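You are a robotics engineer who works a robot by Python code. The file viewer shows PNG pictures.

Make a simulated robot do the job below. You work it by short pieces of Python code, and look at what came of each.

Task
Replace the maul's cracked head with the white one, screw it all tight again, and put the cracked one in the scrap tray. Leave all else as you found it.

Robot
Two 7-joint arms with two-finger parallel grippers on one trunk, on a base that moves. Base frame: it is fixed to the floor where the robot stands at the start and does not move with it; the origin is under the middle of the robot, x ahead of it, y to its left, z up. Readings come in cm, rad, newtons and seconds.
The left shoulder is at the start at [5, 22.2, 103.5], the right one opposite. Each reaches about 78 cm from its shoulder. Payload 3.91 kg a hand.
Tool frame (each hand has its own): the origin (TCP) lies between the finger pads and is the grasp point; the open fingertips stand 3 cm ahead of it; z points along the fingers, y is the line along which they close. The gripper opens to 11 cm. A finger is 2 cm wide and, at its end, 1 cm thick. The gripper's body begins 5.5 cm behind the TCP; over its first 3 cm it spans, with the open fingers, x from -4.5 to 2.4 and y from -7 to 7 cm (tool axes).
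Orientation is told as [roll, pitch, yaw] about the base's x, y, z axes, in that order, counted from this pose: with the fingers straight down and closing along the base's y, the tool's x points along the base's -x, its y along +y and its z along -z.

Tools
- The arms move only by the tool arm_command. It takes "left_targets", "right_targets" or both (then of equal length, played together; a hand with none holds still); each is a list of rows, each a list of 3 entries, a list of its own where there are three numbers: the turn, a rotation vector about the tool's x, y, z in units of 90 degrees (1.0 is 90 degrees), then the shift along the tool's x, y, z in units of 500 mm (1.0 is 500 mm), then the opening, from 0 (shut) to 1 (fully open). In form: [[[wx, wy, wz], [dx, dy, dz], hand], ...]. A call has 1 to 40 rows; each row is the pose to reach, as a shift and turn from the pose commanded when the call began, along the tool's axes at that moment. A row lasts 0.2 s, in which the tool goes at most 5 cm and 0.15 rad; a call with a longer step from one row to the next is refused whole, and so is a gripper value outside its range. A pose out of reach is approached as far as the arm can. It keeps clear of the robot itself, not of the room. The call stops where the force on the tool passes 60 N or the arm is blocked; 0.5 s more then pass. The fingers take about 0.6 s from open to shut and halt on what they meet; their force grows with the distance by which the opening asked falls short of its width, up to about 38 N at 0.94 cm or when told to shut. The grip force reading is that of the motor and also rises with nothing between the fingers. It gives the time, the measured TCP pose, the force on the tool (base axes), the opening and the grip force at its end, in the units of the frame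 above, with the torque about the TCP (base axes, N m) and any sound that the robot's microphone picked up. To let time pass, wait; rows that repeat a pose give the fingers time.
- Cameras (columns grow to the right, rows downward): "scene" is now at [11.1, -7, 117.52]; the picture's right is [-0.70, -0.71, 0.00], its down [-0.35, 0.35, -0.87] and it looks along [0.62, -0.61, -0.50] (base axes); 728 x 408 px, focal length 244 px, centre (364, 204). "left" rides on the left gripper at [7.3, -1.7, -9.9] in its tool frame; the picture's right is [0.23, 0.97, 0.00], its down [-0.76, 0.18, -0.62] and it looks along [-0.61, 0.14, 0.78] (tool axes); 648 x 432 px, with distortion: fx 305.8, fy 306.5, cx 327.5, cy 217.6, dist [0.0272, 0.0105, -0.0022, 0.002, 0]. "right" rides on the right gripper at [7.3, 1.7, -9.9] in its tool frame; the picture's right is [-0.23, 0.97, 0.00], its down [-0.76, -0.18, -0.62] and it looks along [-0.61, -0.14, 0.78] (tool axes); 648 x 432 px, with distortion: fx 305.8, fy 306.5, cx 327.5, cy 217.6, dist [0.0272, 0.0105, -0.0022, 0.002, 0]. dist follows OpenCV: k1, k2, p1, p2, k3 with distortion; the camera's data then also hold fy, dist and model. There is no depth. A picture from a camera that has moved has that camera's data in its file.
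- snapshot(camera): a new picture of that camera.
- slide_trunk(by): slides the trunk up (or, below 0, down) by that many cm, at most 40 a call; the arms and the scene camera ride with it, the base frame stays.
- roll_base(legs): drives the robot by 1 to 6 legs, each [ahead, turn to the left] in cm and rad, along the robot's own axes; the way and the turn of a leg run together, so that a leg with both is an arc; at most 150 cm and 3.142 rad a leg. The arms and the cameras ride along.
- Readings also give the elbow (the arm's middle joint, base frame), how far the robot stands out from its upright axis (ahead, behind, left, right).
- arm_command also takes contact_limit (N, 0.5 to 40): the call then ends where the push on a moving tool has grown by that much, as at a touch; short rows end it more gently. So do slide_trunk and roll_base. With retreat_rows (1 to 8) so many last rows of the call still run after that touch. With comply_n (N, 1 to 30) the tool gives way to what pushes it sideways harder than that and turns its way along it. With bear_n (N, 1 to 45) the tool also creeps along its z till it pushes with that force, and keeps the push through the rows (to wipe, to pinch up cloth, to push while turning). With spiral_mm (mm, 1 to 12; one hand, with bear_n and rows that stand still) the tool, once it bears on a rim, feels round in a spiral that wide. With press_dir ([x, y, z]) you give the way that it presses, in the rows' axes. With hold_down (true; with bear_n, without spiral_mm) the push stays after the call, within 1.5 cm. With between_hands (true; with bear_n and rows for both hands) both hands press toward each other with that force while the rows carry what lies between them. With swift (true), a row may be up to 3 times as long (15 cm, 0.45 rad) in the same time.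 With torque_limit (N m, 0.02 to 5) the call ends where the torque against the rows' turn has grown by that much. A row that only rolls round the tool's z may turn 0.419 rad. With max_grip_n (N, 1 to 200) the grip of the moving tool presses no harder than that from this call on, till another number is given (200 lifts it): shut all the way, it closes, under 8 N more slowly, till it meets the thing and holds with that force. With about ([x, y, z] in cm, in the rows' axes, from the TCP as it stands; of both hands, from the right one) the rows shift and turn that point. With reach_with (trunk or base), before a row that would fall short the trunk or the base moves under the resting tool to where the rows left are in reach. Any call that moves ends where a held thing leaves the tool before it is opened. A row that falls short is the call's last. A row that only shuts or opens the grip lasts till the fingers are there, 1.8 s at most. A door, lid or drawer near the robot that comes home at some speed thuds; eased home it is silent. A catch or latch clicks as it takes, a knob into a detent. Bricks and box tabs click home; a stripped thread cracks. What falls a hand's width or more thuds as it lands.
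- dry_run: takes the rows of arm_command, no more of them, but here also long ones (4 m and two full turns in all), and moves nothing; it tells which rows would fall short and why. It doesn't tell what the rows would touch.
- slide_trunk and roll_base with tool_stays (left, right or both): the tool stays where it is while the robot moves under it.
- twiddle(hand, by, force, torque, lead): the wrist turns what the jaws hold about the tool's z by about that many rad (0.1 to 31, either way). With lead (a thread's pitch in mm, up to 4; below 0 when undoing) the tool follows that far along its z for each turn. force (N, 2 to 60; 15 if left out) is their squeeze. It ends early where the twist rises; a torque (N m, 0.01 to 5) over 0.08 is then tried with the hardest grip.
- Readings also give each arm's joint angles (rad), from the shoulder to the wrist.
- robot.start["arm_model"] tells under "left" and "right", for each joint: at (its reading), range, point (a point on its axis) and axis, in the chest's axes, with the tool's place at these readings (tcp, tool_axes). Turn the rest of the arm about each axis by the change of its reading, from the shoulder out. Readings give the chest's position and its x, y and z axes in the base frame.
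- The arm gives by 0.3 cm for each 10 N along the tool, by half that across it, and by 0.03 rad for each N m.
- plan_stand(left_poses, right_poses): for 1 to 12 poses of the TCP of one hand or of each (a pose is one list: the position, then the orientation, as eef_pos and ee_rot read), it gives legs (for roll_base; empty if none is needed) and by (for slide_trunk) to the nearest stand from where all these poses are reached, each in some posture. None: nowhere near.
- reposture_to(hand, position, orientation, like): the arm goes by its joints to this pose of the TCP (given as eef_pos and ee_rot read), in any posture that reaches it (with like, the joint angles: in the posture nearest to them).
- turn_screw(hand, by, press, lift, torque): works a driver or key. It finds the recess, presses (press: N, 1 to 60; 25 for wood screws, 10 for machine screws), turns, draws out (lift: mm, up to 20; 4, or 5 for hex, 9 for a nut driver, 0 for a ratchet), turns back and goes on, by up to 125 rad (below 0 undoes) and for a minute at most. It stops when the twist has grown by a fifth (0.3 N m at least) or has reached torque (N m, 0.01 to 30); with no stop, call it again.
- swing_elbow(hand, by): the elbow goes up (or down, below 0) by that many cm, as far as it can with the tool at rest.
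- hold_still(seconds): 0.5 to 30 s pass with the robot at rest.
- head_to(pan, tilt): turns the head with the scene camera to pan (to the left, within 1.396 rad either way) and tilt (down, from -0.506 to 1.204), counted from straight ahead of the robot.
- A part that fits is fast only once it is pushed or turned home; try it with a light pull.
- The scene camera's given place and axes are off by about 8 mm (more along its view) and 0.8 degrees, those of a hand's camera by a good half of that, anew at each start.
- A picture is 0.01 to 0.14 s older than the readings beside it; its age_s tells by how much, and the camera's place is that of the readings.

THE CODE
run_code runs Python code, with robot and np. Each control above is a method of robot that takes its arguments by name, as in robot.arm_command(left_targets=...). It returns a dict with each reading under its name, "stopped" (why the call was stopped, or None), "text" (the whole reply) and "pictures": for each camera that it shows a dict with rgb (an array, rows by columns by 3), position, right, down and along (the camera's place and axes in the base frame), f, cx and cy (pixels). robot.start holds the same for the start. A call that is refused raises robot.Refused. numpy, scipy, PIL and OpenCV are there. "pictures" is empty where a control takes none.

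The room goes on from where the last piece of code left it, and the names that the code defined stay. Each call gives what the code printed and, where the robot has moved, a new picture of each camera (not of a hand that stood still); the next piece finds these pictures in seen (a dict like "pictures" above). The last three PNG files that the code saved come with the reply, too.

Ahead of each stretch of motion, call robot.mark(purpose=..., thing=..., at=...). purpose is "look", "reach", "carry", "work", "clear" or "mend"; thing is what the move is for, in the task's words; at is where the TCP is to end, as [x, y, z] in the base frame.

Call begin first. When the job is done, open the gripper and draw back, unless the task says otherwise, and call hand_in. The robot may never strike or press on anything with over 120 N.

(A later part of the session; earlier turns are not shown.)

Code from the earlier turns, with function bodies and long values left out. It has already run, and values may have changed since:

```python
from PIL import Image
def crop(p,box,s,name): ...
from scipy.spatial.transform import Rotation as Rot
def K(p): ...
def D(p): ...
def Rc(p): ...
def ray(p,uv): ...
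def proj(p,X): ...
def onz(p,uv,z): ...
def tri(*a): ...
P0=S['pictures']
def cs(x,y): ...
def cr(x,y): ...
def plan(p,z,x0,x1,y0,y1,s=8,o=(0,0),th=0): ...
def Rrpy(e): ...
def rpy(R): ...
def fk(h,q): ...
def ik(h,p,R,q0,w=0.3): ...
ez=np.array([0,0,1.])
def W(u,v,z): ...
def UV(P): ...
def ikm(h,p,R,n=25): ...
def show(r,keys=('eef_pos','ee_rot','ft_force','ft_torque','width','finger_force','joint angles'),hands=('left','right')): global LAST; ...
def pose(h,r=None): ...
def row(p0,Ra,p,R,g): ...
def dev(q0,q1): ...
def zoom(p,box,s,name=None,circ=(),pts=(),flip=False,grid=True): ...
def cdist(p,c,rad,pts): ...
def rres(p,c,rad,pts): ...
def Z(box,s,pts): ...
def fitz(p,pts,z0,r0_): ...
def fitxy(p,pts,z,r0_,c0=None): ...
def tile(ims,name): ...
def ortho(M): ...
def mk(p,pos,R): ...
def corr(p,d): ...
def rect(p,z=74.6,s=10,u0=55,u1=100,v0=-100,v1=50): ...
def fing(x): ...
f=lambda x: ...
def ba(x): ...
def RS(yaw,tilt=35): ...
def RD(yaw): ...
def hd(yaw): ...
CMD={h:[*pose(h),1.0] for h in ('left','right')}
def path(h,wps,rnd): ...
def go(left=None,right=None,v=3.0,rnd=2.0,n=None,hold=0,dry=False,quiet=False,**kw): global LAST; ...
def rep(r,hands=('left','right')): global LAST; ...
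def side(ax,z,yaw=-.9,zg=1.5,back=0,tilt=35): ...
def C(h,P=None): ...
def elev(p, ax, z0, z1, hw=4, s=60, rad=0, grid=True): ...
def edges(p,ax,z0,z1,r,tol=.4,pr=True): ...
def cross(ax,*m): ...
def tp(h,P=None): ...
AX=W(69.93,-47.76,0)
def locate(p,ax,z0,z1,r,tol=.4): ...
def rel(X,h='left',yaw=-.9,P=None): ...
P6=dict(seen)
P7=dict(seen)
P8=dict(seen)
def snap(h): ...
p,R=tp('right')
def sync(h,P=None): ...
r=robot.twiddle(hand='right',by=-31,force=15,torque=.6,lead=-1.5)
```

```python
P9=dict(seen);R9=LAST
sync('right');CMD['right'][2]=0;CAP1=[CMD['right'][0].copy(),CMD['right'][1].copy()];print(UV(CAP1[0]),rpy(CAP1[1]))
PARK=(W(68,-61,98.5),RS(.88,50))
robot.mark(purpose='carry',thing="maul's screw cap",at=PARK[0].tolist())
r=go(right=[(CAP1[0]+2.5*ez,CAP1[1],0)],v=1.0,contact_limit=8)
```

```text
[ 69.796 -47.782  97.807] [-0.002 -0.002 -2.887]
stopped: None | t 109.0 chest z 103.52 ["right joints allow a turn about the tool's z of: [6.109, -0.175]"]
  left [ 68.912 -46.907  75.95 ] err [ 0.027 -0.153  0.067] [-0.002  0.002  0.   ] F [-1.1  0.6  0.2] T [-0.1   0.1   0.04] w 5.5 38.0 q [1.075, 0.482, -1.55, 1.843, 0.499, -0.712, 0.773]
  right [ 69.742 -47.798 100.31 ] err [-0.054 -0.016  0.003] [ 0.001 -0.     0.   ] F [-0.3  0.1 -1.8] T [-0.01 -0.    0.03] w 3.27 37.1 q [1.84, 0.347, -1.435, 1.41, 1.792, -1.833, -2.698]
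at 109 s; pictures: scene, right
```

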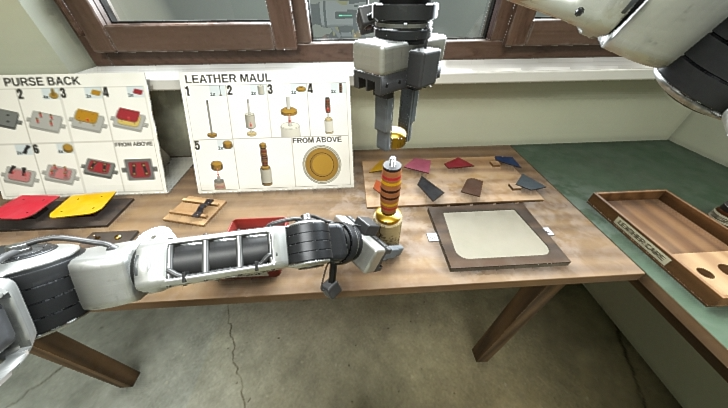

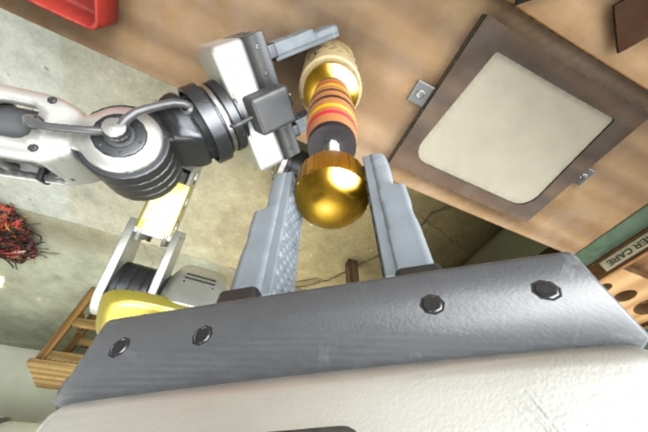

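```python
P10=dict(seen)
Rw=[(W(69,-55,101),RS(2.35,75),0),(*PARK,0)]
go(right=Rw,v=4.5,dry=True)
RLs=CMD['left'][1].copy();LXY=CMD['left'][0]*[1,1,0]
DZ=1.8*np.sin(np.radians(37))
robot.mark(purpose='reach',thing="maul's handle",at=(LXY+(88.2+DZ)*ez).tolist())
r=go(left=[(CMD['left'][0],RLs,7.0)],n=1,quiet=True)
r=go(left=[(LXY+86.5*ez,RLs,7.0),(LXY+(88.2+DZ)*ez,RLs,4.8)],right=Rw,v=4.4)
```

```text
25 every row is in reach
stopped: None | t 109.6 chest z 103.53 ["left joints allow a turn about the tool's z of: [5.411, -3.316]"]
  left [ 68.93  -46.899  75.95 ] err [ 0.046 -0.145  0.067] [-0.001  0.002  0.004] F [ 0.2 -0.5  0. ] T [0.   0.04 0.  ] w 7.0 0.1 q [1.075, 0.482, -1.55, 1.841, 0.499, -0.71, 0.773]
stopped: None | t 115.2 chest z 103.64 ["left joints allow a turn about the tool's z of: [5.76, -3.142]", "right joints allow a turn about the tool's z of: [2.967, -2.967]"]
  left [ 68.916 -46.818  89.25 ] err [ 0.032 -0.063 -0.033] [-0.001  0.002  0.004] F [-0.1  0.1 -1. ] T [ 0.    0.   -0.02] w 4.68 0.2 q [1.353, 0.503, -1.436, 1.993, 0.838, -0.916, 0.74]
  right [ 67.91  -61.052  98.53 ] err [-0.09  -0.052  0.03 ] [-0.003  0.001  0.005] F [-0.6  0.4 -1.8] T [0. 0. 0.] w 3.27 36.8 q [1.871, 1.199, -1.587, 2.04, 1.805, -1.061, -0.024]
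at 115 s; pictures: scene, right, left
```

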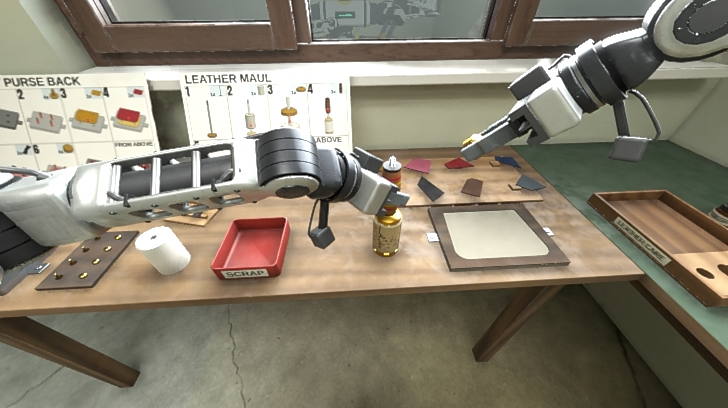

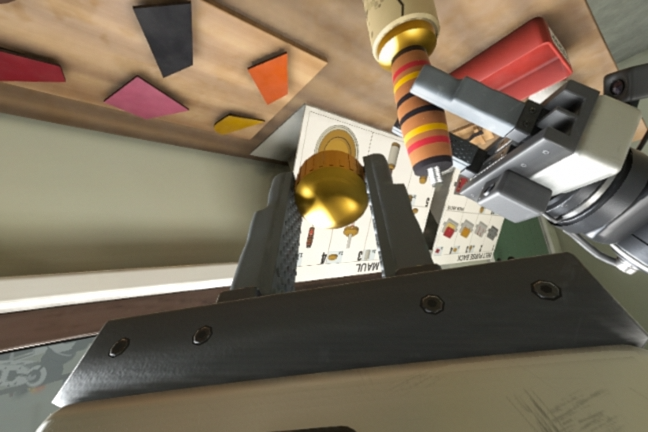

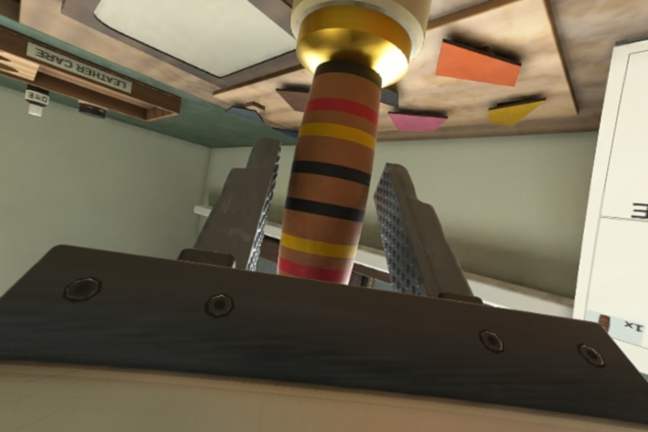

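```python
P11=dict(seen)
AX=W(69.87,-47.92,0)
X=locate(C('left'),AX,87.5,89.2,1.72,.25);print(UV(X),rel(X))
edges(C('left'),AX,84,85,1.55,.25)
edges(C('right'),AX,91.5,93,1.55,.25);edges(C('right'),AX,93.9,94.4,.5,.2)
tile([elev(C('right'),AX,89,97,hw=3,s=100),elev(C('left'),AX,81,91,hw=3,s=80)],'a.png')
zoom(C('right'),(385,50,565,240),6,'b.png',flip=True,grid=False)
```

```text
z 87.5-89.2: off 0.084 r 1.701 t [-0.695 -0.719] dist 13.2
[ 69.919 -48.085   0.   ] [ 1.569 -0.04 ]
z 84-85: off 0.084 r 1.505 t [-0.695 -0.719] dist 13.2
z 91.5-93: off -0.035 r 1.582 t [ 0.889 -0.457] dist 24.4
z 93.9-94.4: off 0.045 r 0.445 t [ 0.889 -0.457] dist 24.4
at 115 s; pictures: a.png, b.png
```

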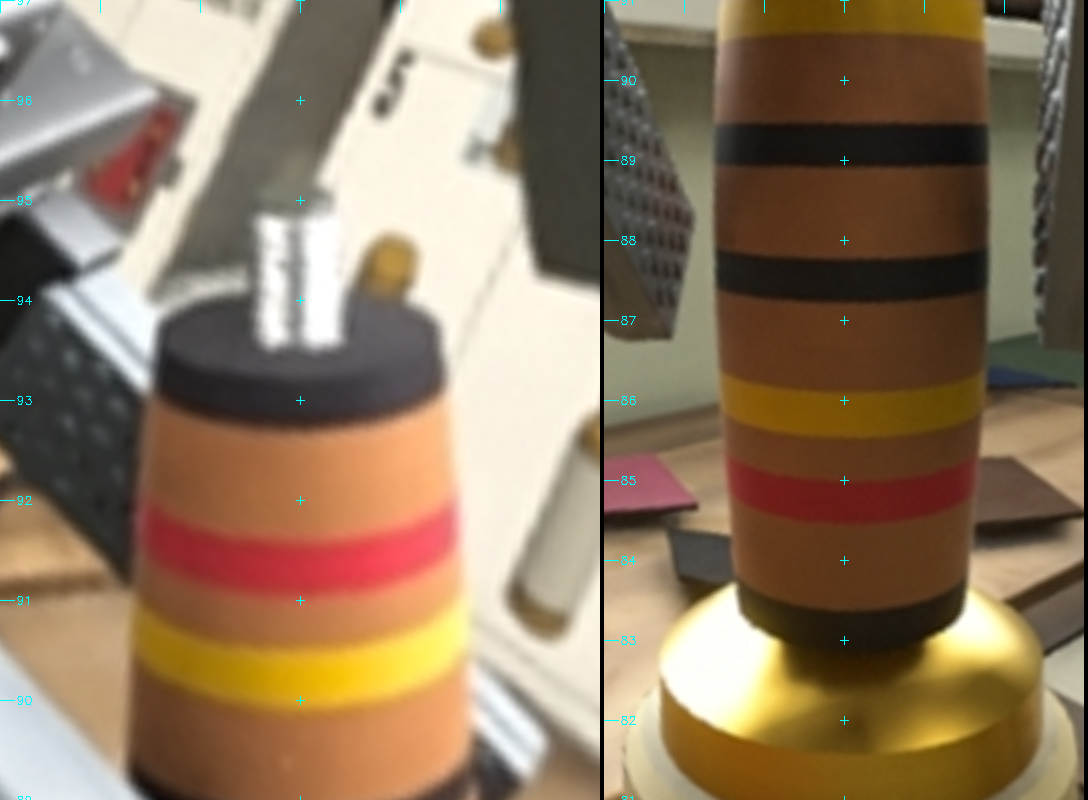

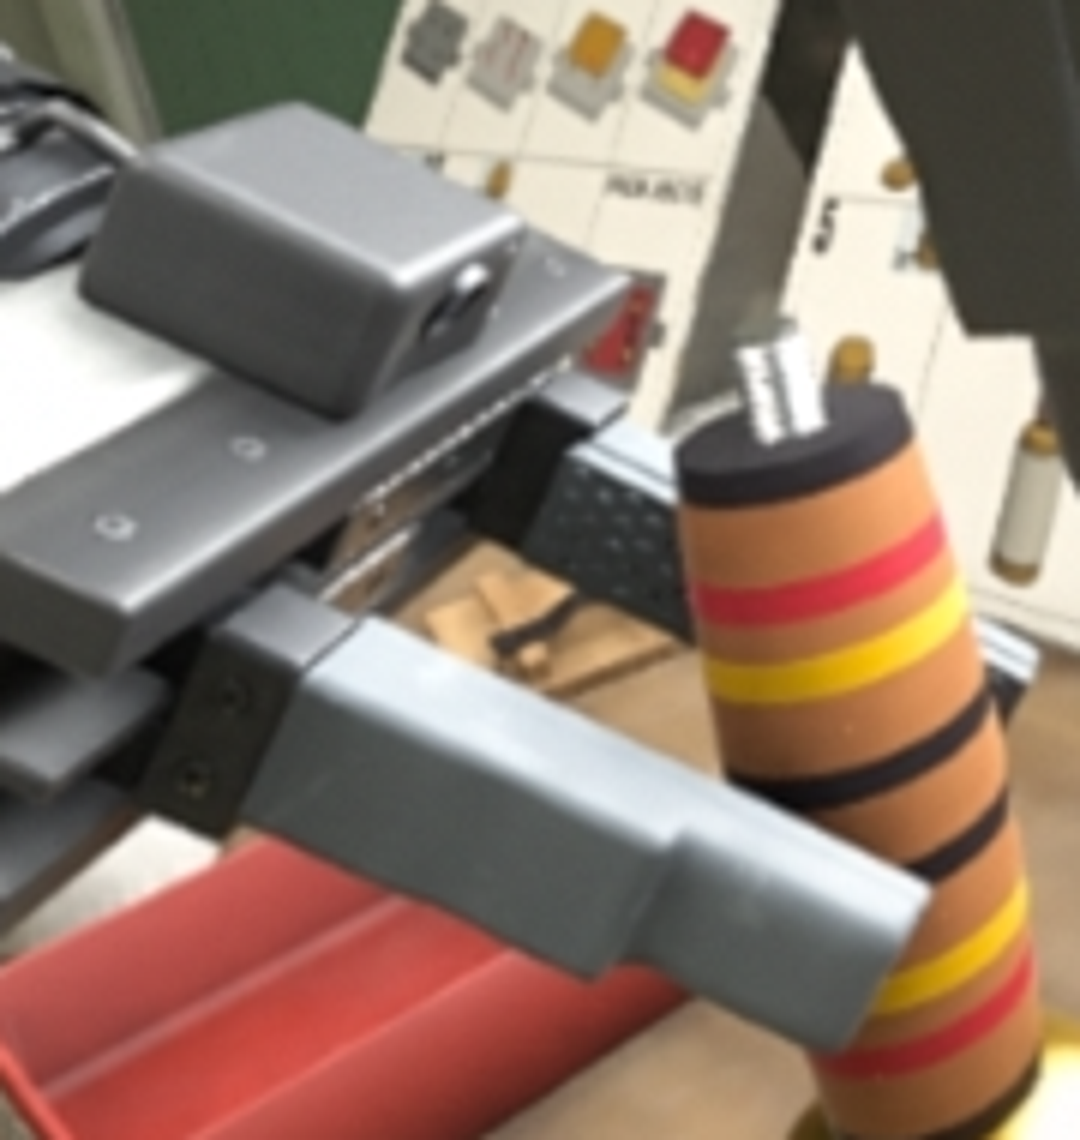

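```python
HZ=88.2+DZ
robot.mark(purpose='carry',thing="maul's handle",at=(LXY+(HZ+13)*ez).tolist())
r=go(left=[(LXY+HZ*ez,RLs,0)],n=1,quiet=True,max_grip_n=25)
r=go(left=[(LXY+(HZ+13)*ez,RLs,0)],v=1.0,contact_limit=4,quiet=True)
```

```text
stopped: None | t 116.3 chest z 103.64 ["left joints allow a turn about the tool's z of: [5.76, -3.142]"]
  left [ 68.92  -46.827  89.25 ] err [ 0.036 -0.072 -0.033] [-0.001  0.003 -0.001] F [-0.7  0.6  0.8] T [-0.03  0.01 -0.03] w 3.31 22.5 q [1.353, 0.503, -1.436, 1.991, 0.838, -0.916, 0.74]
stopped: None | t 122.1 chest z 103.64 ["left joints allow a turn about the tool's z of: [3.84, -2.967]"]
  left [ 68.819 -46.697 102.28 ] err [-0.065  0.058 -0.003] [-0.001  0.003 -0.001] F [ 0.   0.  -0.8] T [-0.02  0.02  0.  ] w 3.31 22.3 q [1.613, 0.463, -1.271, 1.939, 1.19, -1.087, 0.663]
at 122 s; pictures: scene, left
```

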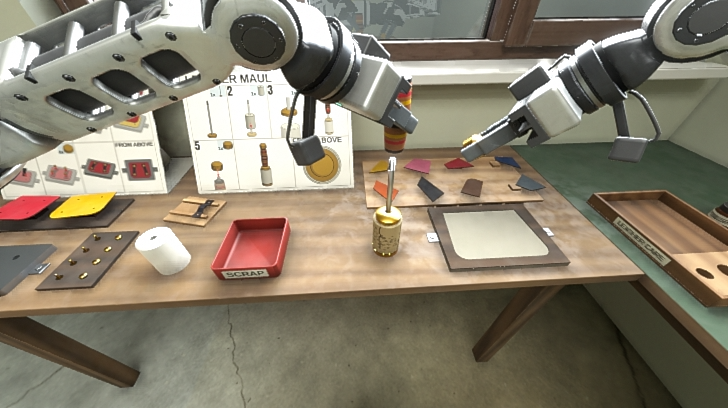

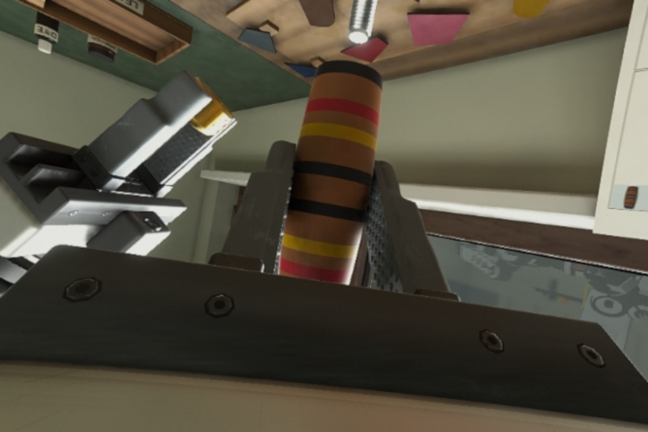

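```python
def allp(): return {h:snap(h) for h in ('scene','left','right')}
P12=allp()
edges(C('left',P12),AX,97,98,1.5,.25);edges(C('left',P12),AX,93,94.4,.4,.25)
edges(C('right',P12),AX,96.5,97.5,1.5,.25);edges(C('right',P12),AX,93,94.6,.42,.2);edges(C('right',P12),AX,86,91,.42,.2)
tile([elev(C('right',P12),AX,84,108,hw=3,s=45),elev(C('left',P12),AX,91,103,hw=3,s=90)],'a.png')
Image.fromarray(P12['right']['rgb']).save('b.png')
```

```text
z 97-98: off 0.242 r 1.495 t [-0.686 -0.728] dist 13.1
z 93-94.4: off 0.130 r 0.290 t [-0.686 -0.728] dist 13.1
z 96.5-97.5: off -0.050 r 1.457 t [ 0.89  -0.457] dist 24.4
z 93-94.6: off 0.085 r 0.465 t [ 0.89  -0.457] dist 24.4
z 86-91: off -0.070 r 0.490 t [ 0.89  -0.457] dist 24.4
at 122 s; pictures: a.png, b.png
```

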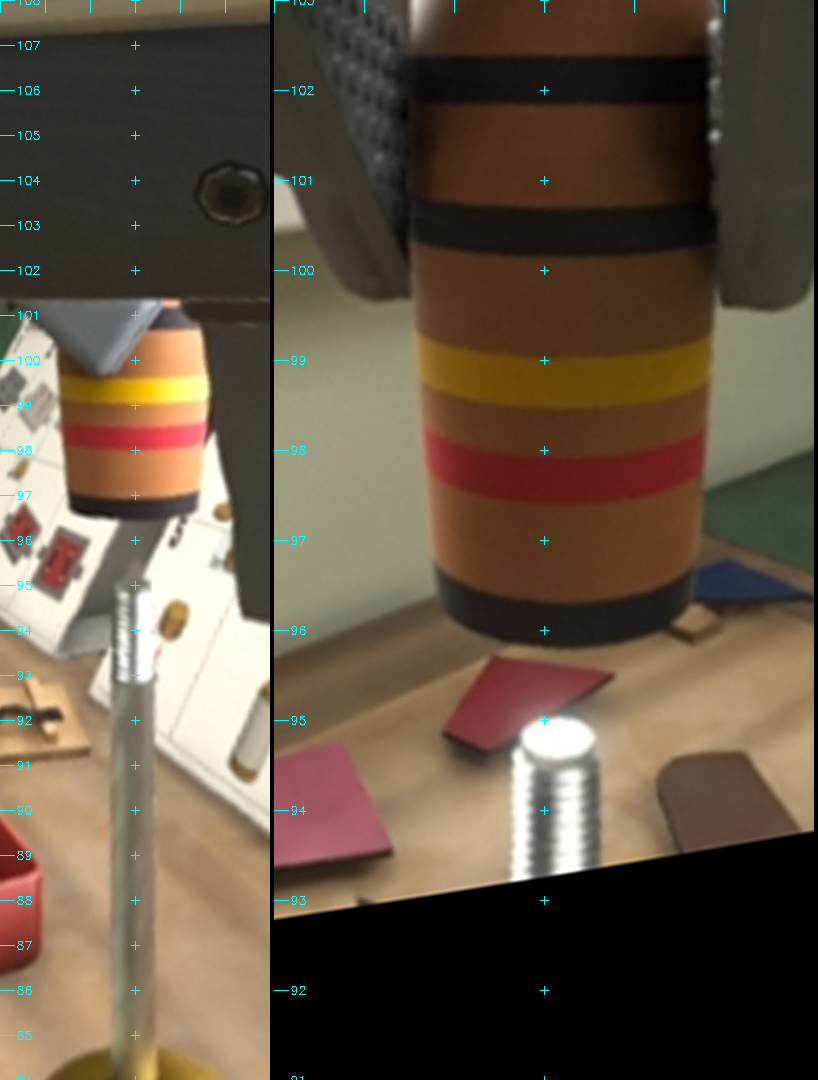

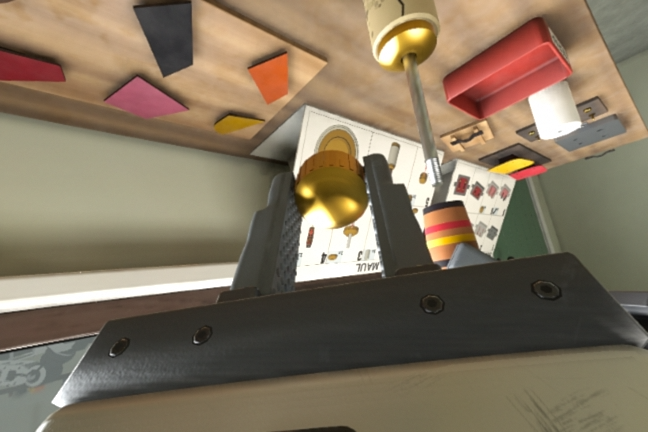

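```python
def S37(ax,ztcp,yaw,back=0): return np.r_[ax[:2],ztcp]-(1.45+back)*hd(yaw),RS(yaw,37)
HS=W(81,-35.5,0);HY=-.3
robot.mark(purpose='carry',thing="maul's handle",at=S37(HS,78.9,HY)[0].tolist())
Lw=[(*S37(W(75,-39,0),101.5,-.6),0),(*S37(HS,88,HY),0),(*S37(HS,79.7,HY),0)]
go(left=Lw,dry=True)
r=go(left=Lw,v=3.5,rnd=4,quiet=True)
r=go(left=[(*S37(HS,78.6,HY),0)],v=.15,contact_limit=3,quiet=True)
```

```text
14 every row is in reach
stopped: None | t 125.0 chest z 103.56 ["left joints allow a turn about the tool's z of: [5.236, -2.967]"]
  left [ 79.552 -35.018  79.73 ] err [-0.063  0.053  0.03 ] [-0.     0.001  0.002] F [-0.2  0.5 -1. ] T [ 0.02 -0.01  0.  ] w 3.31 22.1 q [1.201, 0.567, -1.513, 1.751, 0.4, -0.986, 1.19]
stopped: None | t 127.3 chest z 103.56 ["left joints allow a turn about the tool's z of: [5.236, -2.967]"]
  left [ 79.675 -35.051  78.82 ] err [0.061 0.021 0.22 ] [-0.     0.001  0.002] F [-0.7 -0.5 -0.6] T [0.01 0.02 0.03] w 3.31 22.2 q [1.18, 0.562, -1.517, 1.735, 0.375, -0.97, 1.197]
at 127 s; pictures: scene, left
```

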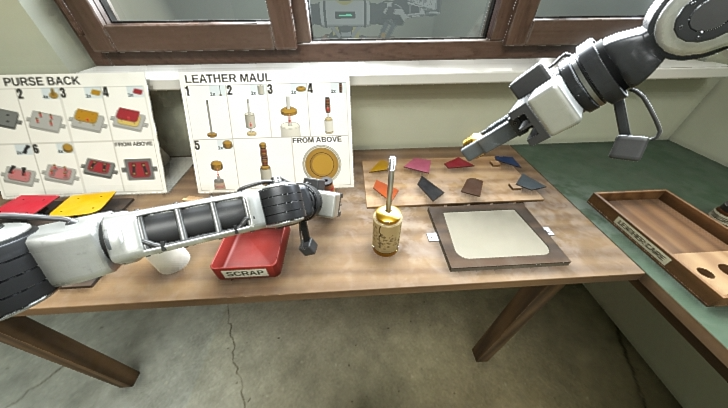

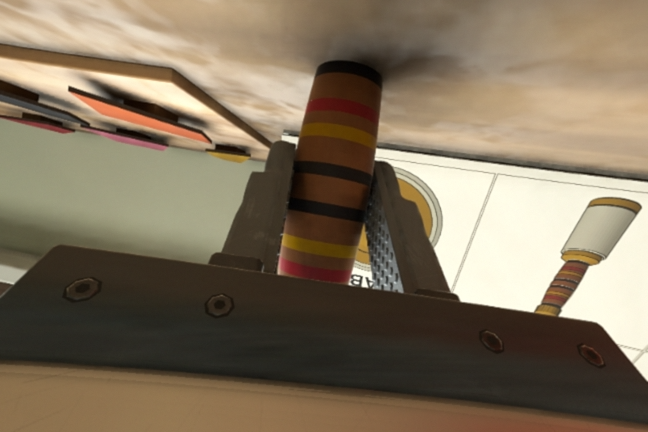

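```python
r=go(left=[(*S37(HS,78.1,HY),0)],v=.1,contact_limit=2.5,quiet=True)
```

```text
stopped: stopped in row 4 (left hand): the force on the tool changed by as much as was asked; the commanded pose now lies on the row's line, as far along as the tool got | t 128.6 chest z 103.55 ["left joints allow a turn about the tool's z of: [5.236, -2.967]", "stopped in row 4 (left hand): the force on the tool changed by as much as was asked; the commanded pose now lies on the row's line, as far along as the tool got"]
  left [ 79.679 -35.06   78.82 ] err [0. 0. 0.] [-0.     0.001  0.002] F [ 0.3 -0.3  0.2] T [-0.05 -0.02  0.03] w 3.31 22.7 q [1.178, 0.562, -1.515, 1.735, 0.375, -0.97, 1.196]
at 129 s; pictures: scene
```

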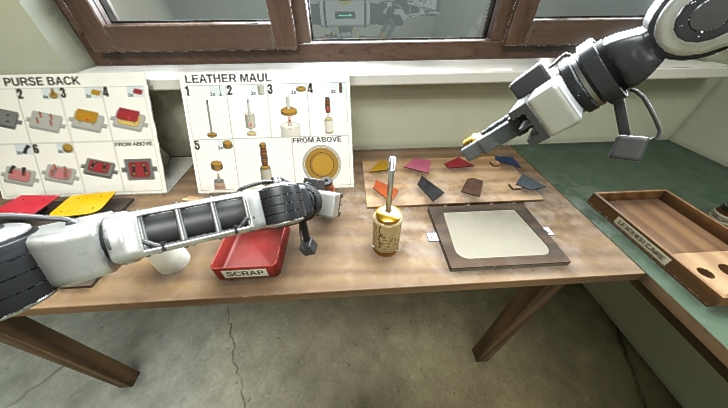

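```python
CMD['left'][0]=S37(HS,78.7,HY)[0];HSET=[CMD['left'][0].copy(),CMD['left'][1].copy()]
def go(left=None,right=None,v=3.0,rnd=2.0,n=None,hold=0,dry=False,quiet=True,**kw):
    P={h:path(h,w,rnd) for h,w in (('left',left),('right',right)) if w}
    Lm=max(p[1] for p in P.values())
    n=n or int(np.ceil(Lm/v))+(2 if Lm>v else 0)
    w=np.minimum(np.minimum(np.arange(1,n+1),np.arange(n,0,-1)),3.);ts=np.minimum(np.r_[np.cumsum(w)/w.sum(),np.ones(hold)],1)
    a={h+'_targets':[row(CMD[h][0],CMD[h][1],*P[h][0](t)) for t in ts] for h in P}
    if dry: print(len(ts),robot.dry_run(**a)['text']);return
    r=robot.arm_command(**a,**kw)
    global LAST;LAST=r
    for h in P:
        e=list(P[h][0](1.))
        if r['stopped']:
            c=[P[h][0](t) for t in np.linspace(0,1,400)];pm=pose(h,r)[0]
            e=list(min(c,key=lambda k:np.linalg.norm(k[0]-pm)))
        CMD[h]=e
    rep(r,P.keys() if quiet else ('left','right'));return r
robot.mark(purpose='clear',thing="maul's handle",at=S37(HS,79.5,HY,6)[0].tolist())
r=go(left=[(*HSET,6.0)],n=3)
robot.mark(purpose='reach',thing="cracked head",at=(LXY+79.7*ez).tolist())
r=go(left=[(*S37(HS,79.5,HY,6),7.2),(W(66,-37,79.7),RS(-.7,37),7.4),(LXY+79.7*ez-5.5*hd(-.9),RLs,7.4),(LXY+79.7*ez,RLs,7.0)],v=2.5)
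```

```text
stopped: None | t 129.8 chest z 103.56 ["left joints allow a turn about the tool's z of: [5.236, -2.967]"]
  left [ 79.689 -35.056  78.79 ] err [0.074 0.015 0.09 ] [-0.     0.001  0.004] F [-0.4 -0.6 -0.7] T [-0.01 -0.02  0.05] w 6.02 0.0 q [1.178, 0.562, -1.515, 1.733, 0.375, -0.97, 1.196]
stopped: None | t 133.2 chest z 103.51 ["left joints allow a turn about the tool's z of: [5.411, -3.316]"]
  left [ 68.801 -46.803  79.45 ] err [-0.084 -0.049 -0.25 ] [ 0.     0.002 -0.004] F [ 0.2  0.3 -0.3] T [-0.   -0.02 -0.01] w 6.94 0.1 q [1.257, 0.49, -1.642, 1.904, 0.571, -0.724, 0.876]
at 133 s; pictures: scene, left
```

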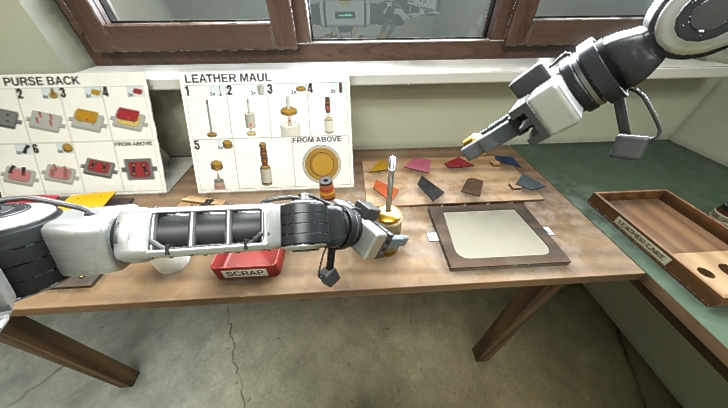

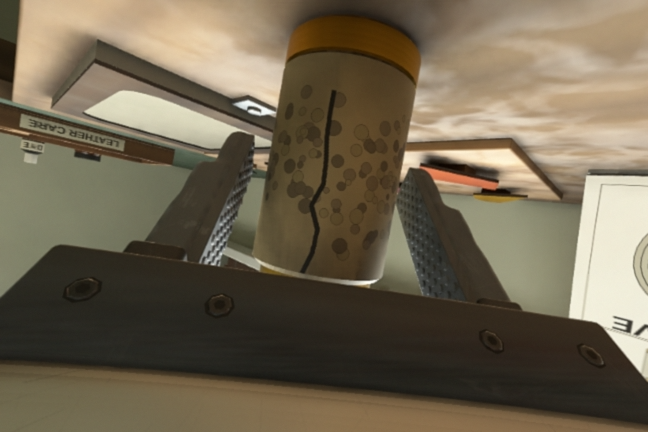

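```python
P13=dict(seen)
X=locate(C('left'),AX,75,81,2.78,.3);print(UV(X),rel(X));print(UV(tp('left')[0]))
CMD['left'][0][2]=79.5
dy=rel(X)[1]
if abs(dy)<.25:
    p=CMD['left'][0]+(dy if abs(dy)>.06 else 0)*RLs[:,1]
    robot.mark(purpose='carry',thing="cracked head",at=(p+22.5*ez).tolist())
    r=go(left=[(p,RLs,0)],n=1)
    r=go(left=[(p+3*ez,RLs,0)],v=.8,contact_limit=5)
```

```text
z 75-81: off 0.053 r 2.762 t [-0.694 -0.72 ] dist 13.2
[ 69.895 -48.017   0.   ] [1.488 0.04 ]
[ 68.943 -46.873  79.487]
stopped: None | t 134.2 chest z 103.51 ["left joints allow a turn about the tool's z of: [5.411, -3.316]"]
  left [ 68.81  -46.799  79.45 ] err [-0.075 -0.045 -0.05 ] [-0.002  0.    -0.005] F [-0.8 -1.   0.7] T [ 0.   -0.01  0.01] w 5.38 24.2 q [1.257, 0.49, -1.642, 1.904, 0.569, -0.724, 0.878]
stopped: None | t 136.0 chest z 103.57 ["left joints allow a turn about the tool's z of: [5.585, -3.142]"]
  left [ 69.074 -46.803  82.68 ] err [ 0.189 -0.049  0.18 ] [ 0.002  0.004 -0.003] F [ 0.3  1.  -4.1] T [0.05 0.02 0.02] w 5.46 23.8 q [1.335, 0.499, -1.632, 1.943, 0.656, -0.757, 0.871]
at 136 s; pictures: scene, left
```

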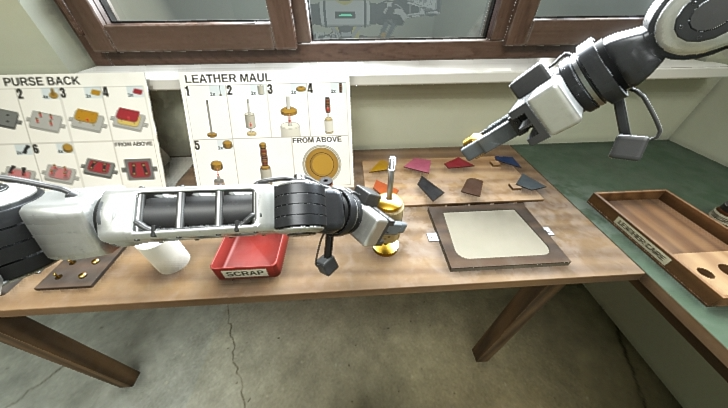

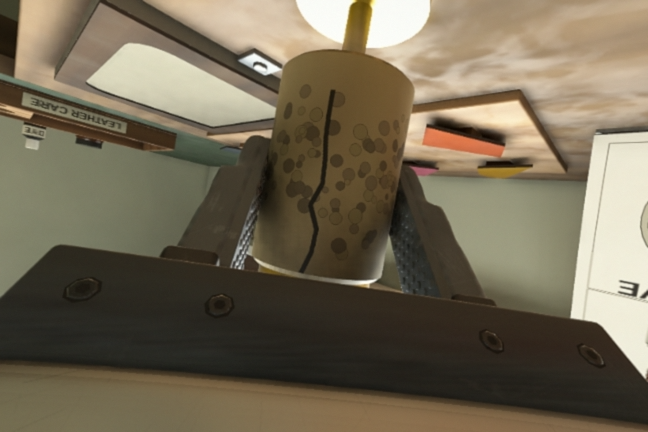

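```python
r=go(left=[(p+22.5*ez,RLs,0)],v=1.0,contact_limit=4)
P14=allp()
edges(C('left',P14),AX,97.5,99,2.78,.25);edges(C('left',P14),AX,93.3,94.4,.5,.25)
edges(C('right',P14),AX,97,98.5,2.78,.25);edges(C('right',P14),AX,86,91,.5,.2)
tile([elev(C('right',P14),AX,72,102,hw=4,s=36),elev(C('left',P14),AX,91,103,hw=4,s=90)],'a.png')
Image.fromarray(P14['right']['rgb']).save('b.png')
zoom(C('scene',P14),(120,200,310,295),6,'c.png')
```

```text
stopped: None | t 144.3 chest z 103.55 ["left joints allow a turn about the tool's z of: [3.84, -2.967]"]
  left [ 68.82  -46.773 102.24 ] err [-0.065 -0.018  0.24 ] [ 0.001  0.002 -0.004] F [ 0.8  0.6 -4.4] T [ 0.05  0.02 -0.01] w 5.46 24.0 q [1.759, 0.494, -1.436, 1.937, 1.257, -0.956, 0.709]
z 97.5-99: off -0.033 r 2.772 t [-0.703 -0.711] dist 13.3
z 93.3-94.4: off 0.050 r 0.390 t [-0.703 -0.711] dist 13.3
z 97-98.5: off -0.163 r 2.708 t [ 0.89  -0.456] dist 24.4
z 86-91: off -0.075 r 0.495 t [ 0.89  -0.456] dist 24.4
at 144 s; pictures: scene, left, a.png, b.png, c.png
```

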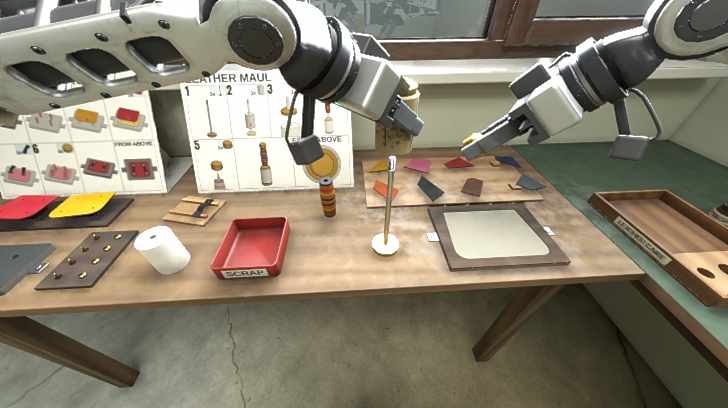

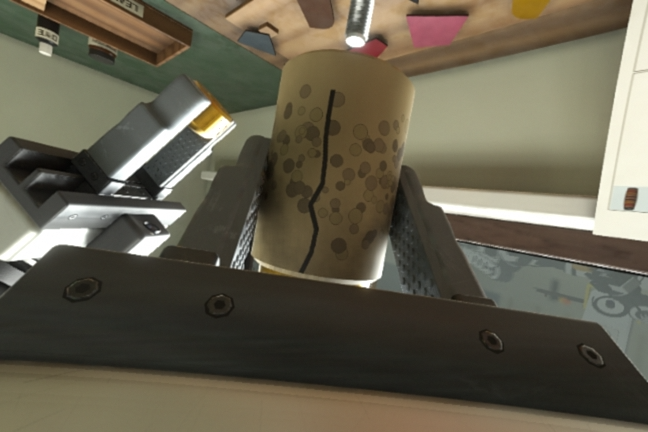

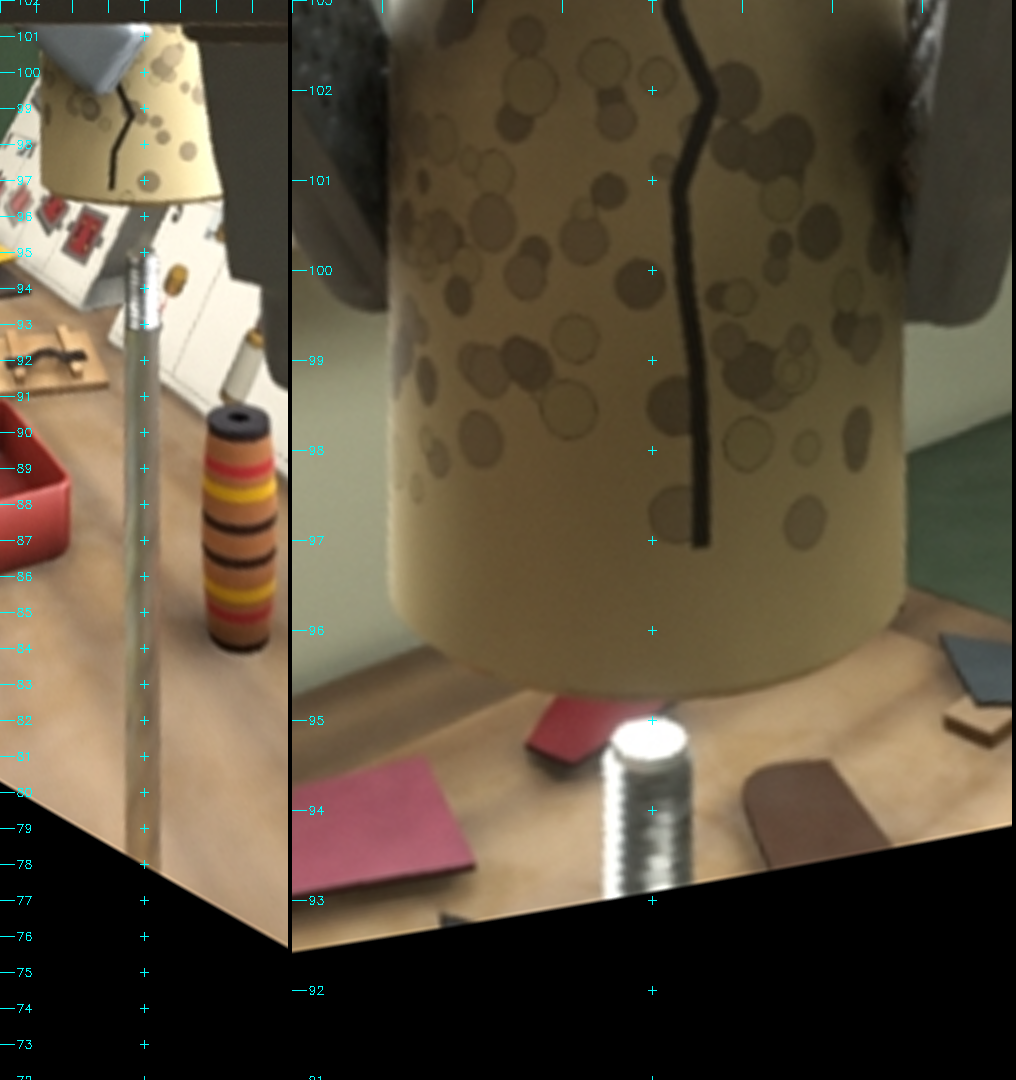

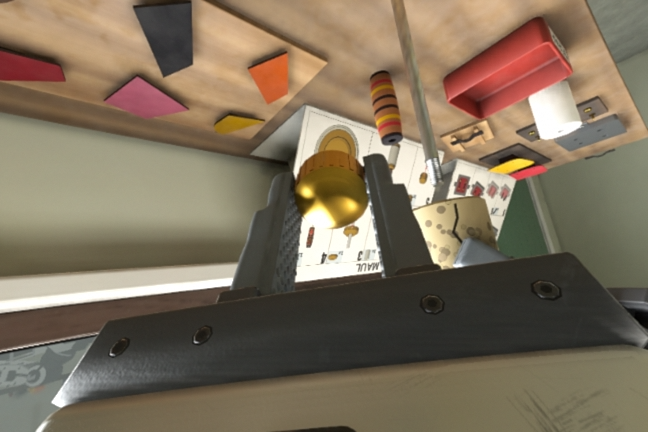

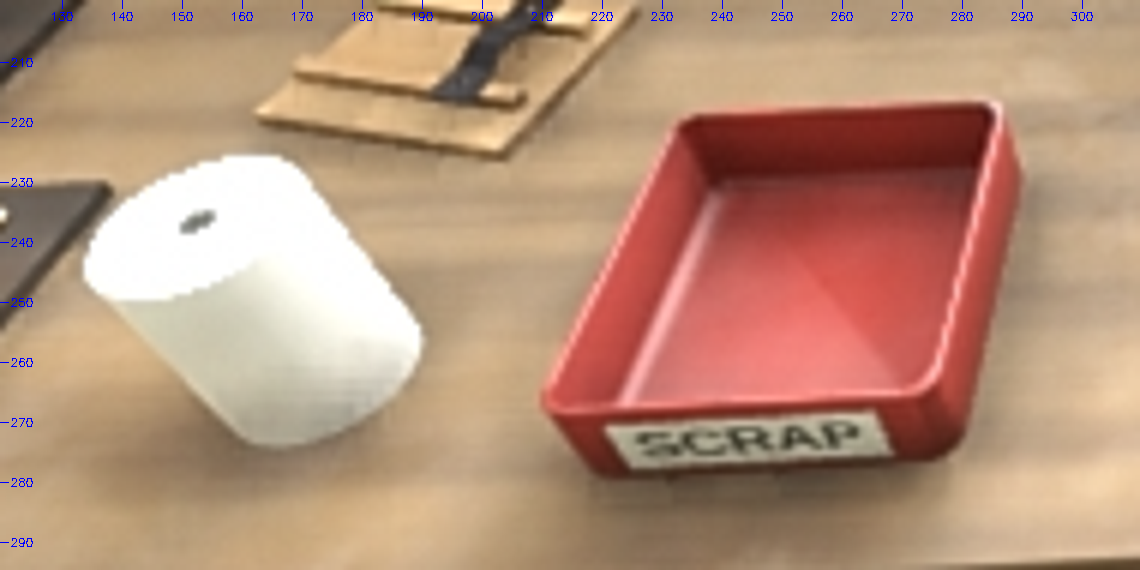

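```python
sc=C('scene',P14);rc=C('right',P14)
Xr,e=tri((sc,(286,216.5)),(rc,(444,80)),(C('scene',P0),cs(533,390)));print(UV(Xr),e)
cor=np.array([UV(onz(sc,uv,Xr[2])) for uv in [(232,218.5),(287,216),(275.5,266),(208.5,268.5)]]);print(cor,cor.mean(0))
print('white',UV(onz(sc,(152.4,236.4),80.8)))
TR=W(*cor.mean(0)[:2],0);TY=-.1
Lw=[(*S37(W(69.5,-36,0),101.5,-.55),0),(*S37(TR,91,TY),0),(*S37(TR,79.6,TY),0)]
go(left=Lw,dry=True)
if np.linalg.norm(TR-W(70,-21,0))<1.2 and Xr[2]<77.6:
    robot.mark(purpose='carry',thing="cracked head to the scrap tray",at=S37(TR,78.6,TY)[0].tolist())
    r=go(left=Lw,v=2.2,rnd=4)
    r=go(left=[(*S37(TR,77.9,TY),0)],v=.15,contact_limit=5)
```

```text
[ 76.594 -26.769  75.578] [0.98, 1.62, 0.75]
[[ 77.799 -13.769  75.578]
 [ 77.868 -26.11   75.578]
 [ 64.374 -26.39   75.578]
 [ 64.552 -14.02   75.578]] [ 71.148 -20.072  75.578]
white [68.436 -4.575 80.8  ]
16 every row is in reach
at 144 s; pictures: scene
```

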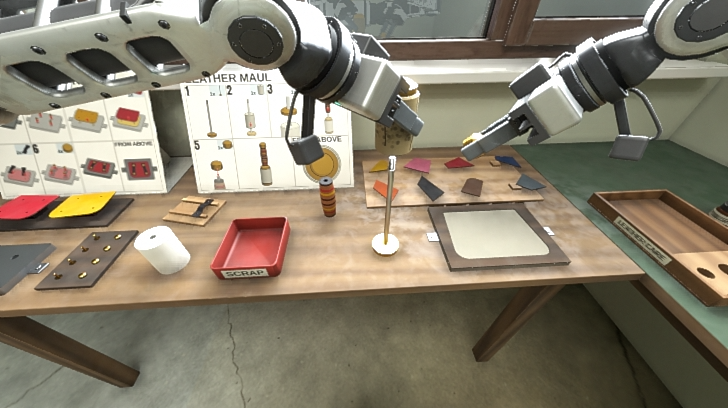

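```python
Xr,e=tri((sc,(286,216.5)),(C('right',P0),cr(697,350)),(C('scene',P0),cs(533,390)));print(UV(Xr),e,proj(rc,Xr))
cor=np.array([UV(onz(sc,uv,Xr[2])) for uv in [(232,218.5),(287,216),(275.5,266),(208.5,268.5)]]);print(cor,cor.mean(0))
TR=W(*cor.mean(0)[:2],0)
Lw=[(*S37(W(69.5,-36,0),101.5,-.55),0),(*S37(TR,91,TY),0),(*S37(TR,79.6,TY),0)]
if max(e)<.4 and Xr[2]<77.6:
    robot.mark(purpose='carry',thing="cracked head to the scrap tray",at=S37(TR,78.6,TY)[0].tolist())
    r=go(left=Lw,v=2.2,rnd=4)
    r=go(left=[(*S37(TR,77.9,TY),0)],v=.15,contact_limit=5)
```

```text
[ 76.242 -26.487  76.809] [0.13, 0.02, 0.11] [[447.651  98.546]]
[[ 76.502 -14.652  76.809]
 [ 76.57  -26.602  76.809]
 [ 63.502 -26.874  76.809]
 [ 63.675 -14.894  76.809]] [ 70.062 -20.755  76.809]
stopped: None | t 149.0 chest z 103.51 ["left joints allow a turn about the tool's z of: [5.061, -3.142]"]
  left [ 68.582 -20.662  79.6  ] err [-0.037 -0.052  0.   ] [-0.005 -0.002  0.001] F [ 0.1  0.2 -3.2] T [ 0.03  0.03 -0.01] w 5.46 23.5 q [1.271, 1.1, -1.745, 2.276, 0.206, -1.08, 1.511]
stopped: stopped in row 10 (left hand): the force on the tool changed by as much as was asked; the commanded pose now lies on the row's line, as far along as the tool got | t 151.5 chest z 103.5 ["left joints allow a turn about the tool's z of: [5.061, -3.142]", "stopped in row 10 (left hand): the force on the tool changed by as much as was asked; the commanded pose now lies on the row's line, as far along as the tool got"]
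  left [ 68.65  -20.643  78.81 ] err [ 0.031 -0.033 -0.002] [-0.003 -0.001  0.002] F [-0.5 -0.6 -1.8] T [0.04 0.05 0.03] w 5.46 24.2 q [1.246, 1.094, -1.749, 2.262, 0.178, -1.073, 1.524]
at 152 s; pictures: scene, left
```

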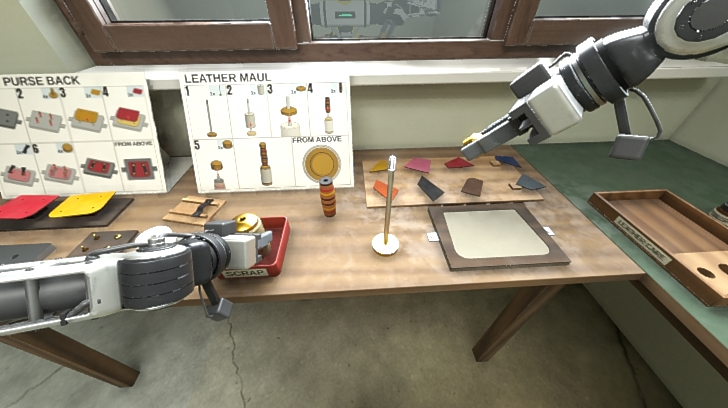

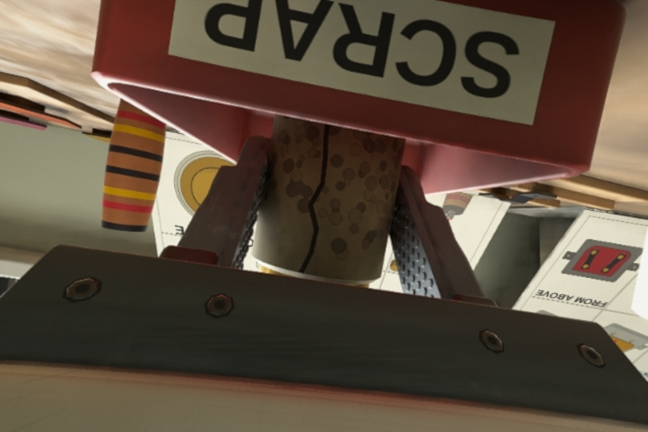

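```python
TSET=[CMD['left'][0].copy(),CMD['left'][1].copy()]
WH=W(68.35,-4.62,0);WY=.1
robot.mark(purpose='clear',thing="cracked head",at=S37(TR,87,TY)[0].tolist())
r=go(left=[(*TSET,6.8)],n=2)
Lw=[(*S37(TR,87.5,TY),7.2),(*S37(WH,86.5,WY),8.4),(*S37(WH,78.4,WY),7.6)]
go(left=Lw,dry=True)
robot.mark(purpose='reach',thing="white head",at=S37(WH,77.7,WY)[0].tolist())
r=go(left=Lw,v=2.8,rnd=2)
P15=dict(seen)
X=locate(C('left'),WH,74,80,2.765,.6);print(UV(X),rel(X))
Image.fromarray(elev(C('left'),X,71,83,rad=2.77,s=70)).save('a.png')
```

```text
stopped: None | t 152.3 chest z 103.52 ["left joints allow a turn about the tool's z of: [5.061, -3.142]"]
  left [ 68.69  -20.658  78.84 ] err [ 0.071 -0.048  0.028] [-0.004 -0.002  0.   ] F [ 0.   0.  -0.4] T [-0.02 -0.04  0.  ] w 6.83 0.0 q [1.246, 1.093, -1.747, 2.26, 0.178, -1.072, 1.524]
13 every row is in reach
stopped: None | t 155.7 chest z 103.51 ["left joints allow a turn about the tool's z of: [4.538, -1.396]"]
  left [66.762 -4.8   78.32 ] err [-0.145 -0.035 -0.08 ] [-0.003 -0.005  0.001] F [ 0.1 -0.4 -0.2] T [ 0.02 -0.04 -0.03] w 7.55 0.1 q [1.176, 1.511, -1.707, 2.199, 0.164, -0.77, 1.513]
z 74-80: off -0.171 r 3.141 t [ 0.824 -0.567] dist 20.2
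[66.858 -6.525  0.   ] [-3.216 13.92 ]
at 156 s; pictures: scene, left, a.png
```

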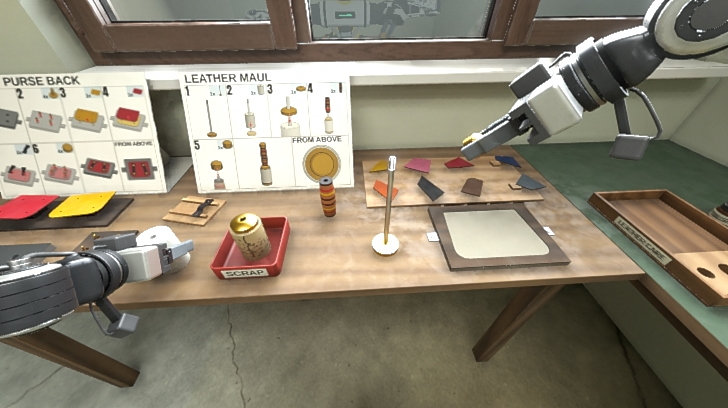

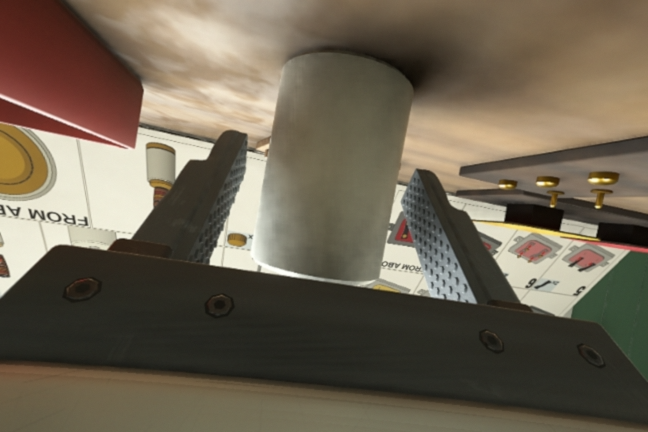

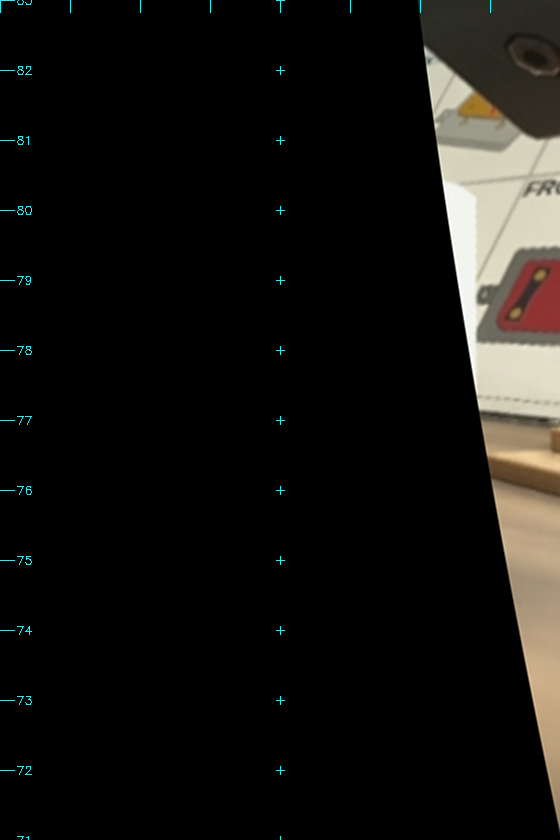

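```python
P15=dict(seen)
X=locate(C('left'),WH,74,80,2.765,.4);print(UV(X),rel(X))
Image.fromarray(elev(C('left'),X,71,83,rad=2.77,s=70)).save('a.png')
df,dy=rel(X)-[1.49,0.02]
if abs(dy)<.3 and abs(df)<.3:
    Rw_=CMD['left'][1];p=CMD['left'][0]+dy*Rw_[:,1]+df*hd(WY)-.7*ez
    r=go(left=[(p,Rw_,6.1)],n=2)
    r=go(left=[(p,Rw_,0)],n=1)
    P16={'left':snap('left')}
    X=locate(C('left',P16),WH,73.5,75,2.765,.4);print(UV(X),rel(X,P=P16))
    Lw=[(p+14*ez,Rw_,0),(*S37(W(69,-22,0),100,-.35),0),(LXY+101.8*ez-3*hd(-.9),RLs,0),(LXY+101.0*ez,RLs,0)]
    go(left=Lw,dry=True)
    robot.mark(purpose='carry',thing="white head onto the rod",at=(LXY+78.9*ez).tolist())
    r=go(left=Lw,v=3.3,rnd=4)
    P17=allp()
    edges(C('left',P17),AX,96.5,98,2.77,.3);edges(C('left',P17),AX,92.3,94.4,.5,.15)
    edges(C('right',P17),AX,96.5,97.5,2.77,.3);edges(C('right',P17),AX,86,91,.5,.2)
    tile([elev(C('right',P17),AX,90,100,hw=3.5,s=90),elev(C('left',P17),AX,90,100,hw=3.5,s=90)],'b.png')
```

```text
z 74-80: off 0.134 r 2.781 t [ 0.235 -0.972] dist 13.3
[68.305 -4.768  0.   ] [ 1.425 -0.052]
stopped: None | t 156.4 chest z 103.51 ["left joints allow a turn about the tool's z of: [4.538, -1.396]"]
  left [66.911 -4.964 77.74 ] err [ 0.061 -0.121  0.04 ] [-0.003 -0.005 -0.001] F [-0.9  0.3  0. ] T [ 0.03  0.   -0.01] w 6.23 0.0 q [1.159, 1.497, -1.714, 2.187, 0.131, -0.77, 1.541]
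stopped: None | t 157.2 chest z 103.51 ["left joints allow a turn about the tool's z of: [4.538, -1.396]"]
  left [66.92  -4.959 77.74 ] err [ 0.07  -0.117  0.04 ] [-0.003 -0.005 -0.001] F [-0.5  0.7 -0.3] T [-0.01 -0.04 -0.01] w 5.43 23.2 q [1.159, 1.497, -1.714, 2.187, 0.131, -0.77, 1.541]
z 73.5-75: off 0.148 r 2.747 t [ 0.236 -0.972] dist 13.1
[68.466 -4.745  0.   ] [ 1.448 -0.015]
22 every row is in reach
stopped: None | t 161.8 chest z 103.52 ["left joints allow a turn about the tool's z of: [6.283, -2.967]"]
  left [ 68.868 -46.708 101.11 ] err [-0.017  0.046  0.11 ] [-0.004 -0.002 -0.002] F [-0.2  0.8 -1.5] T [0.04 0.01 0.02] w 5.43 23.0 q [1.703, 0.494, -1.41, 1.957, 1.199, -0.972, 0.723]
z 96.5-98: off 0.038 r 2.796 t [-0.694 -0.72 ] dist 13.3
z 92.3-94.4: off -0.015 r 0.485 t [-0.694 -0.72 ] dist 13.3
z 96.5-97.5: off -0.212 r 2.698 t [ 0.89  -0.456] dist 24.3
z 86-91: off -0.085 r 0.485 t [ 0.89  -0.456] dist 24.3
at 162 s; pictures: scene, left, a.png, b.png
```

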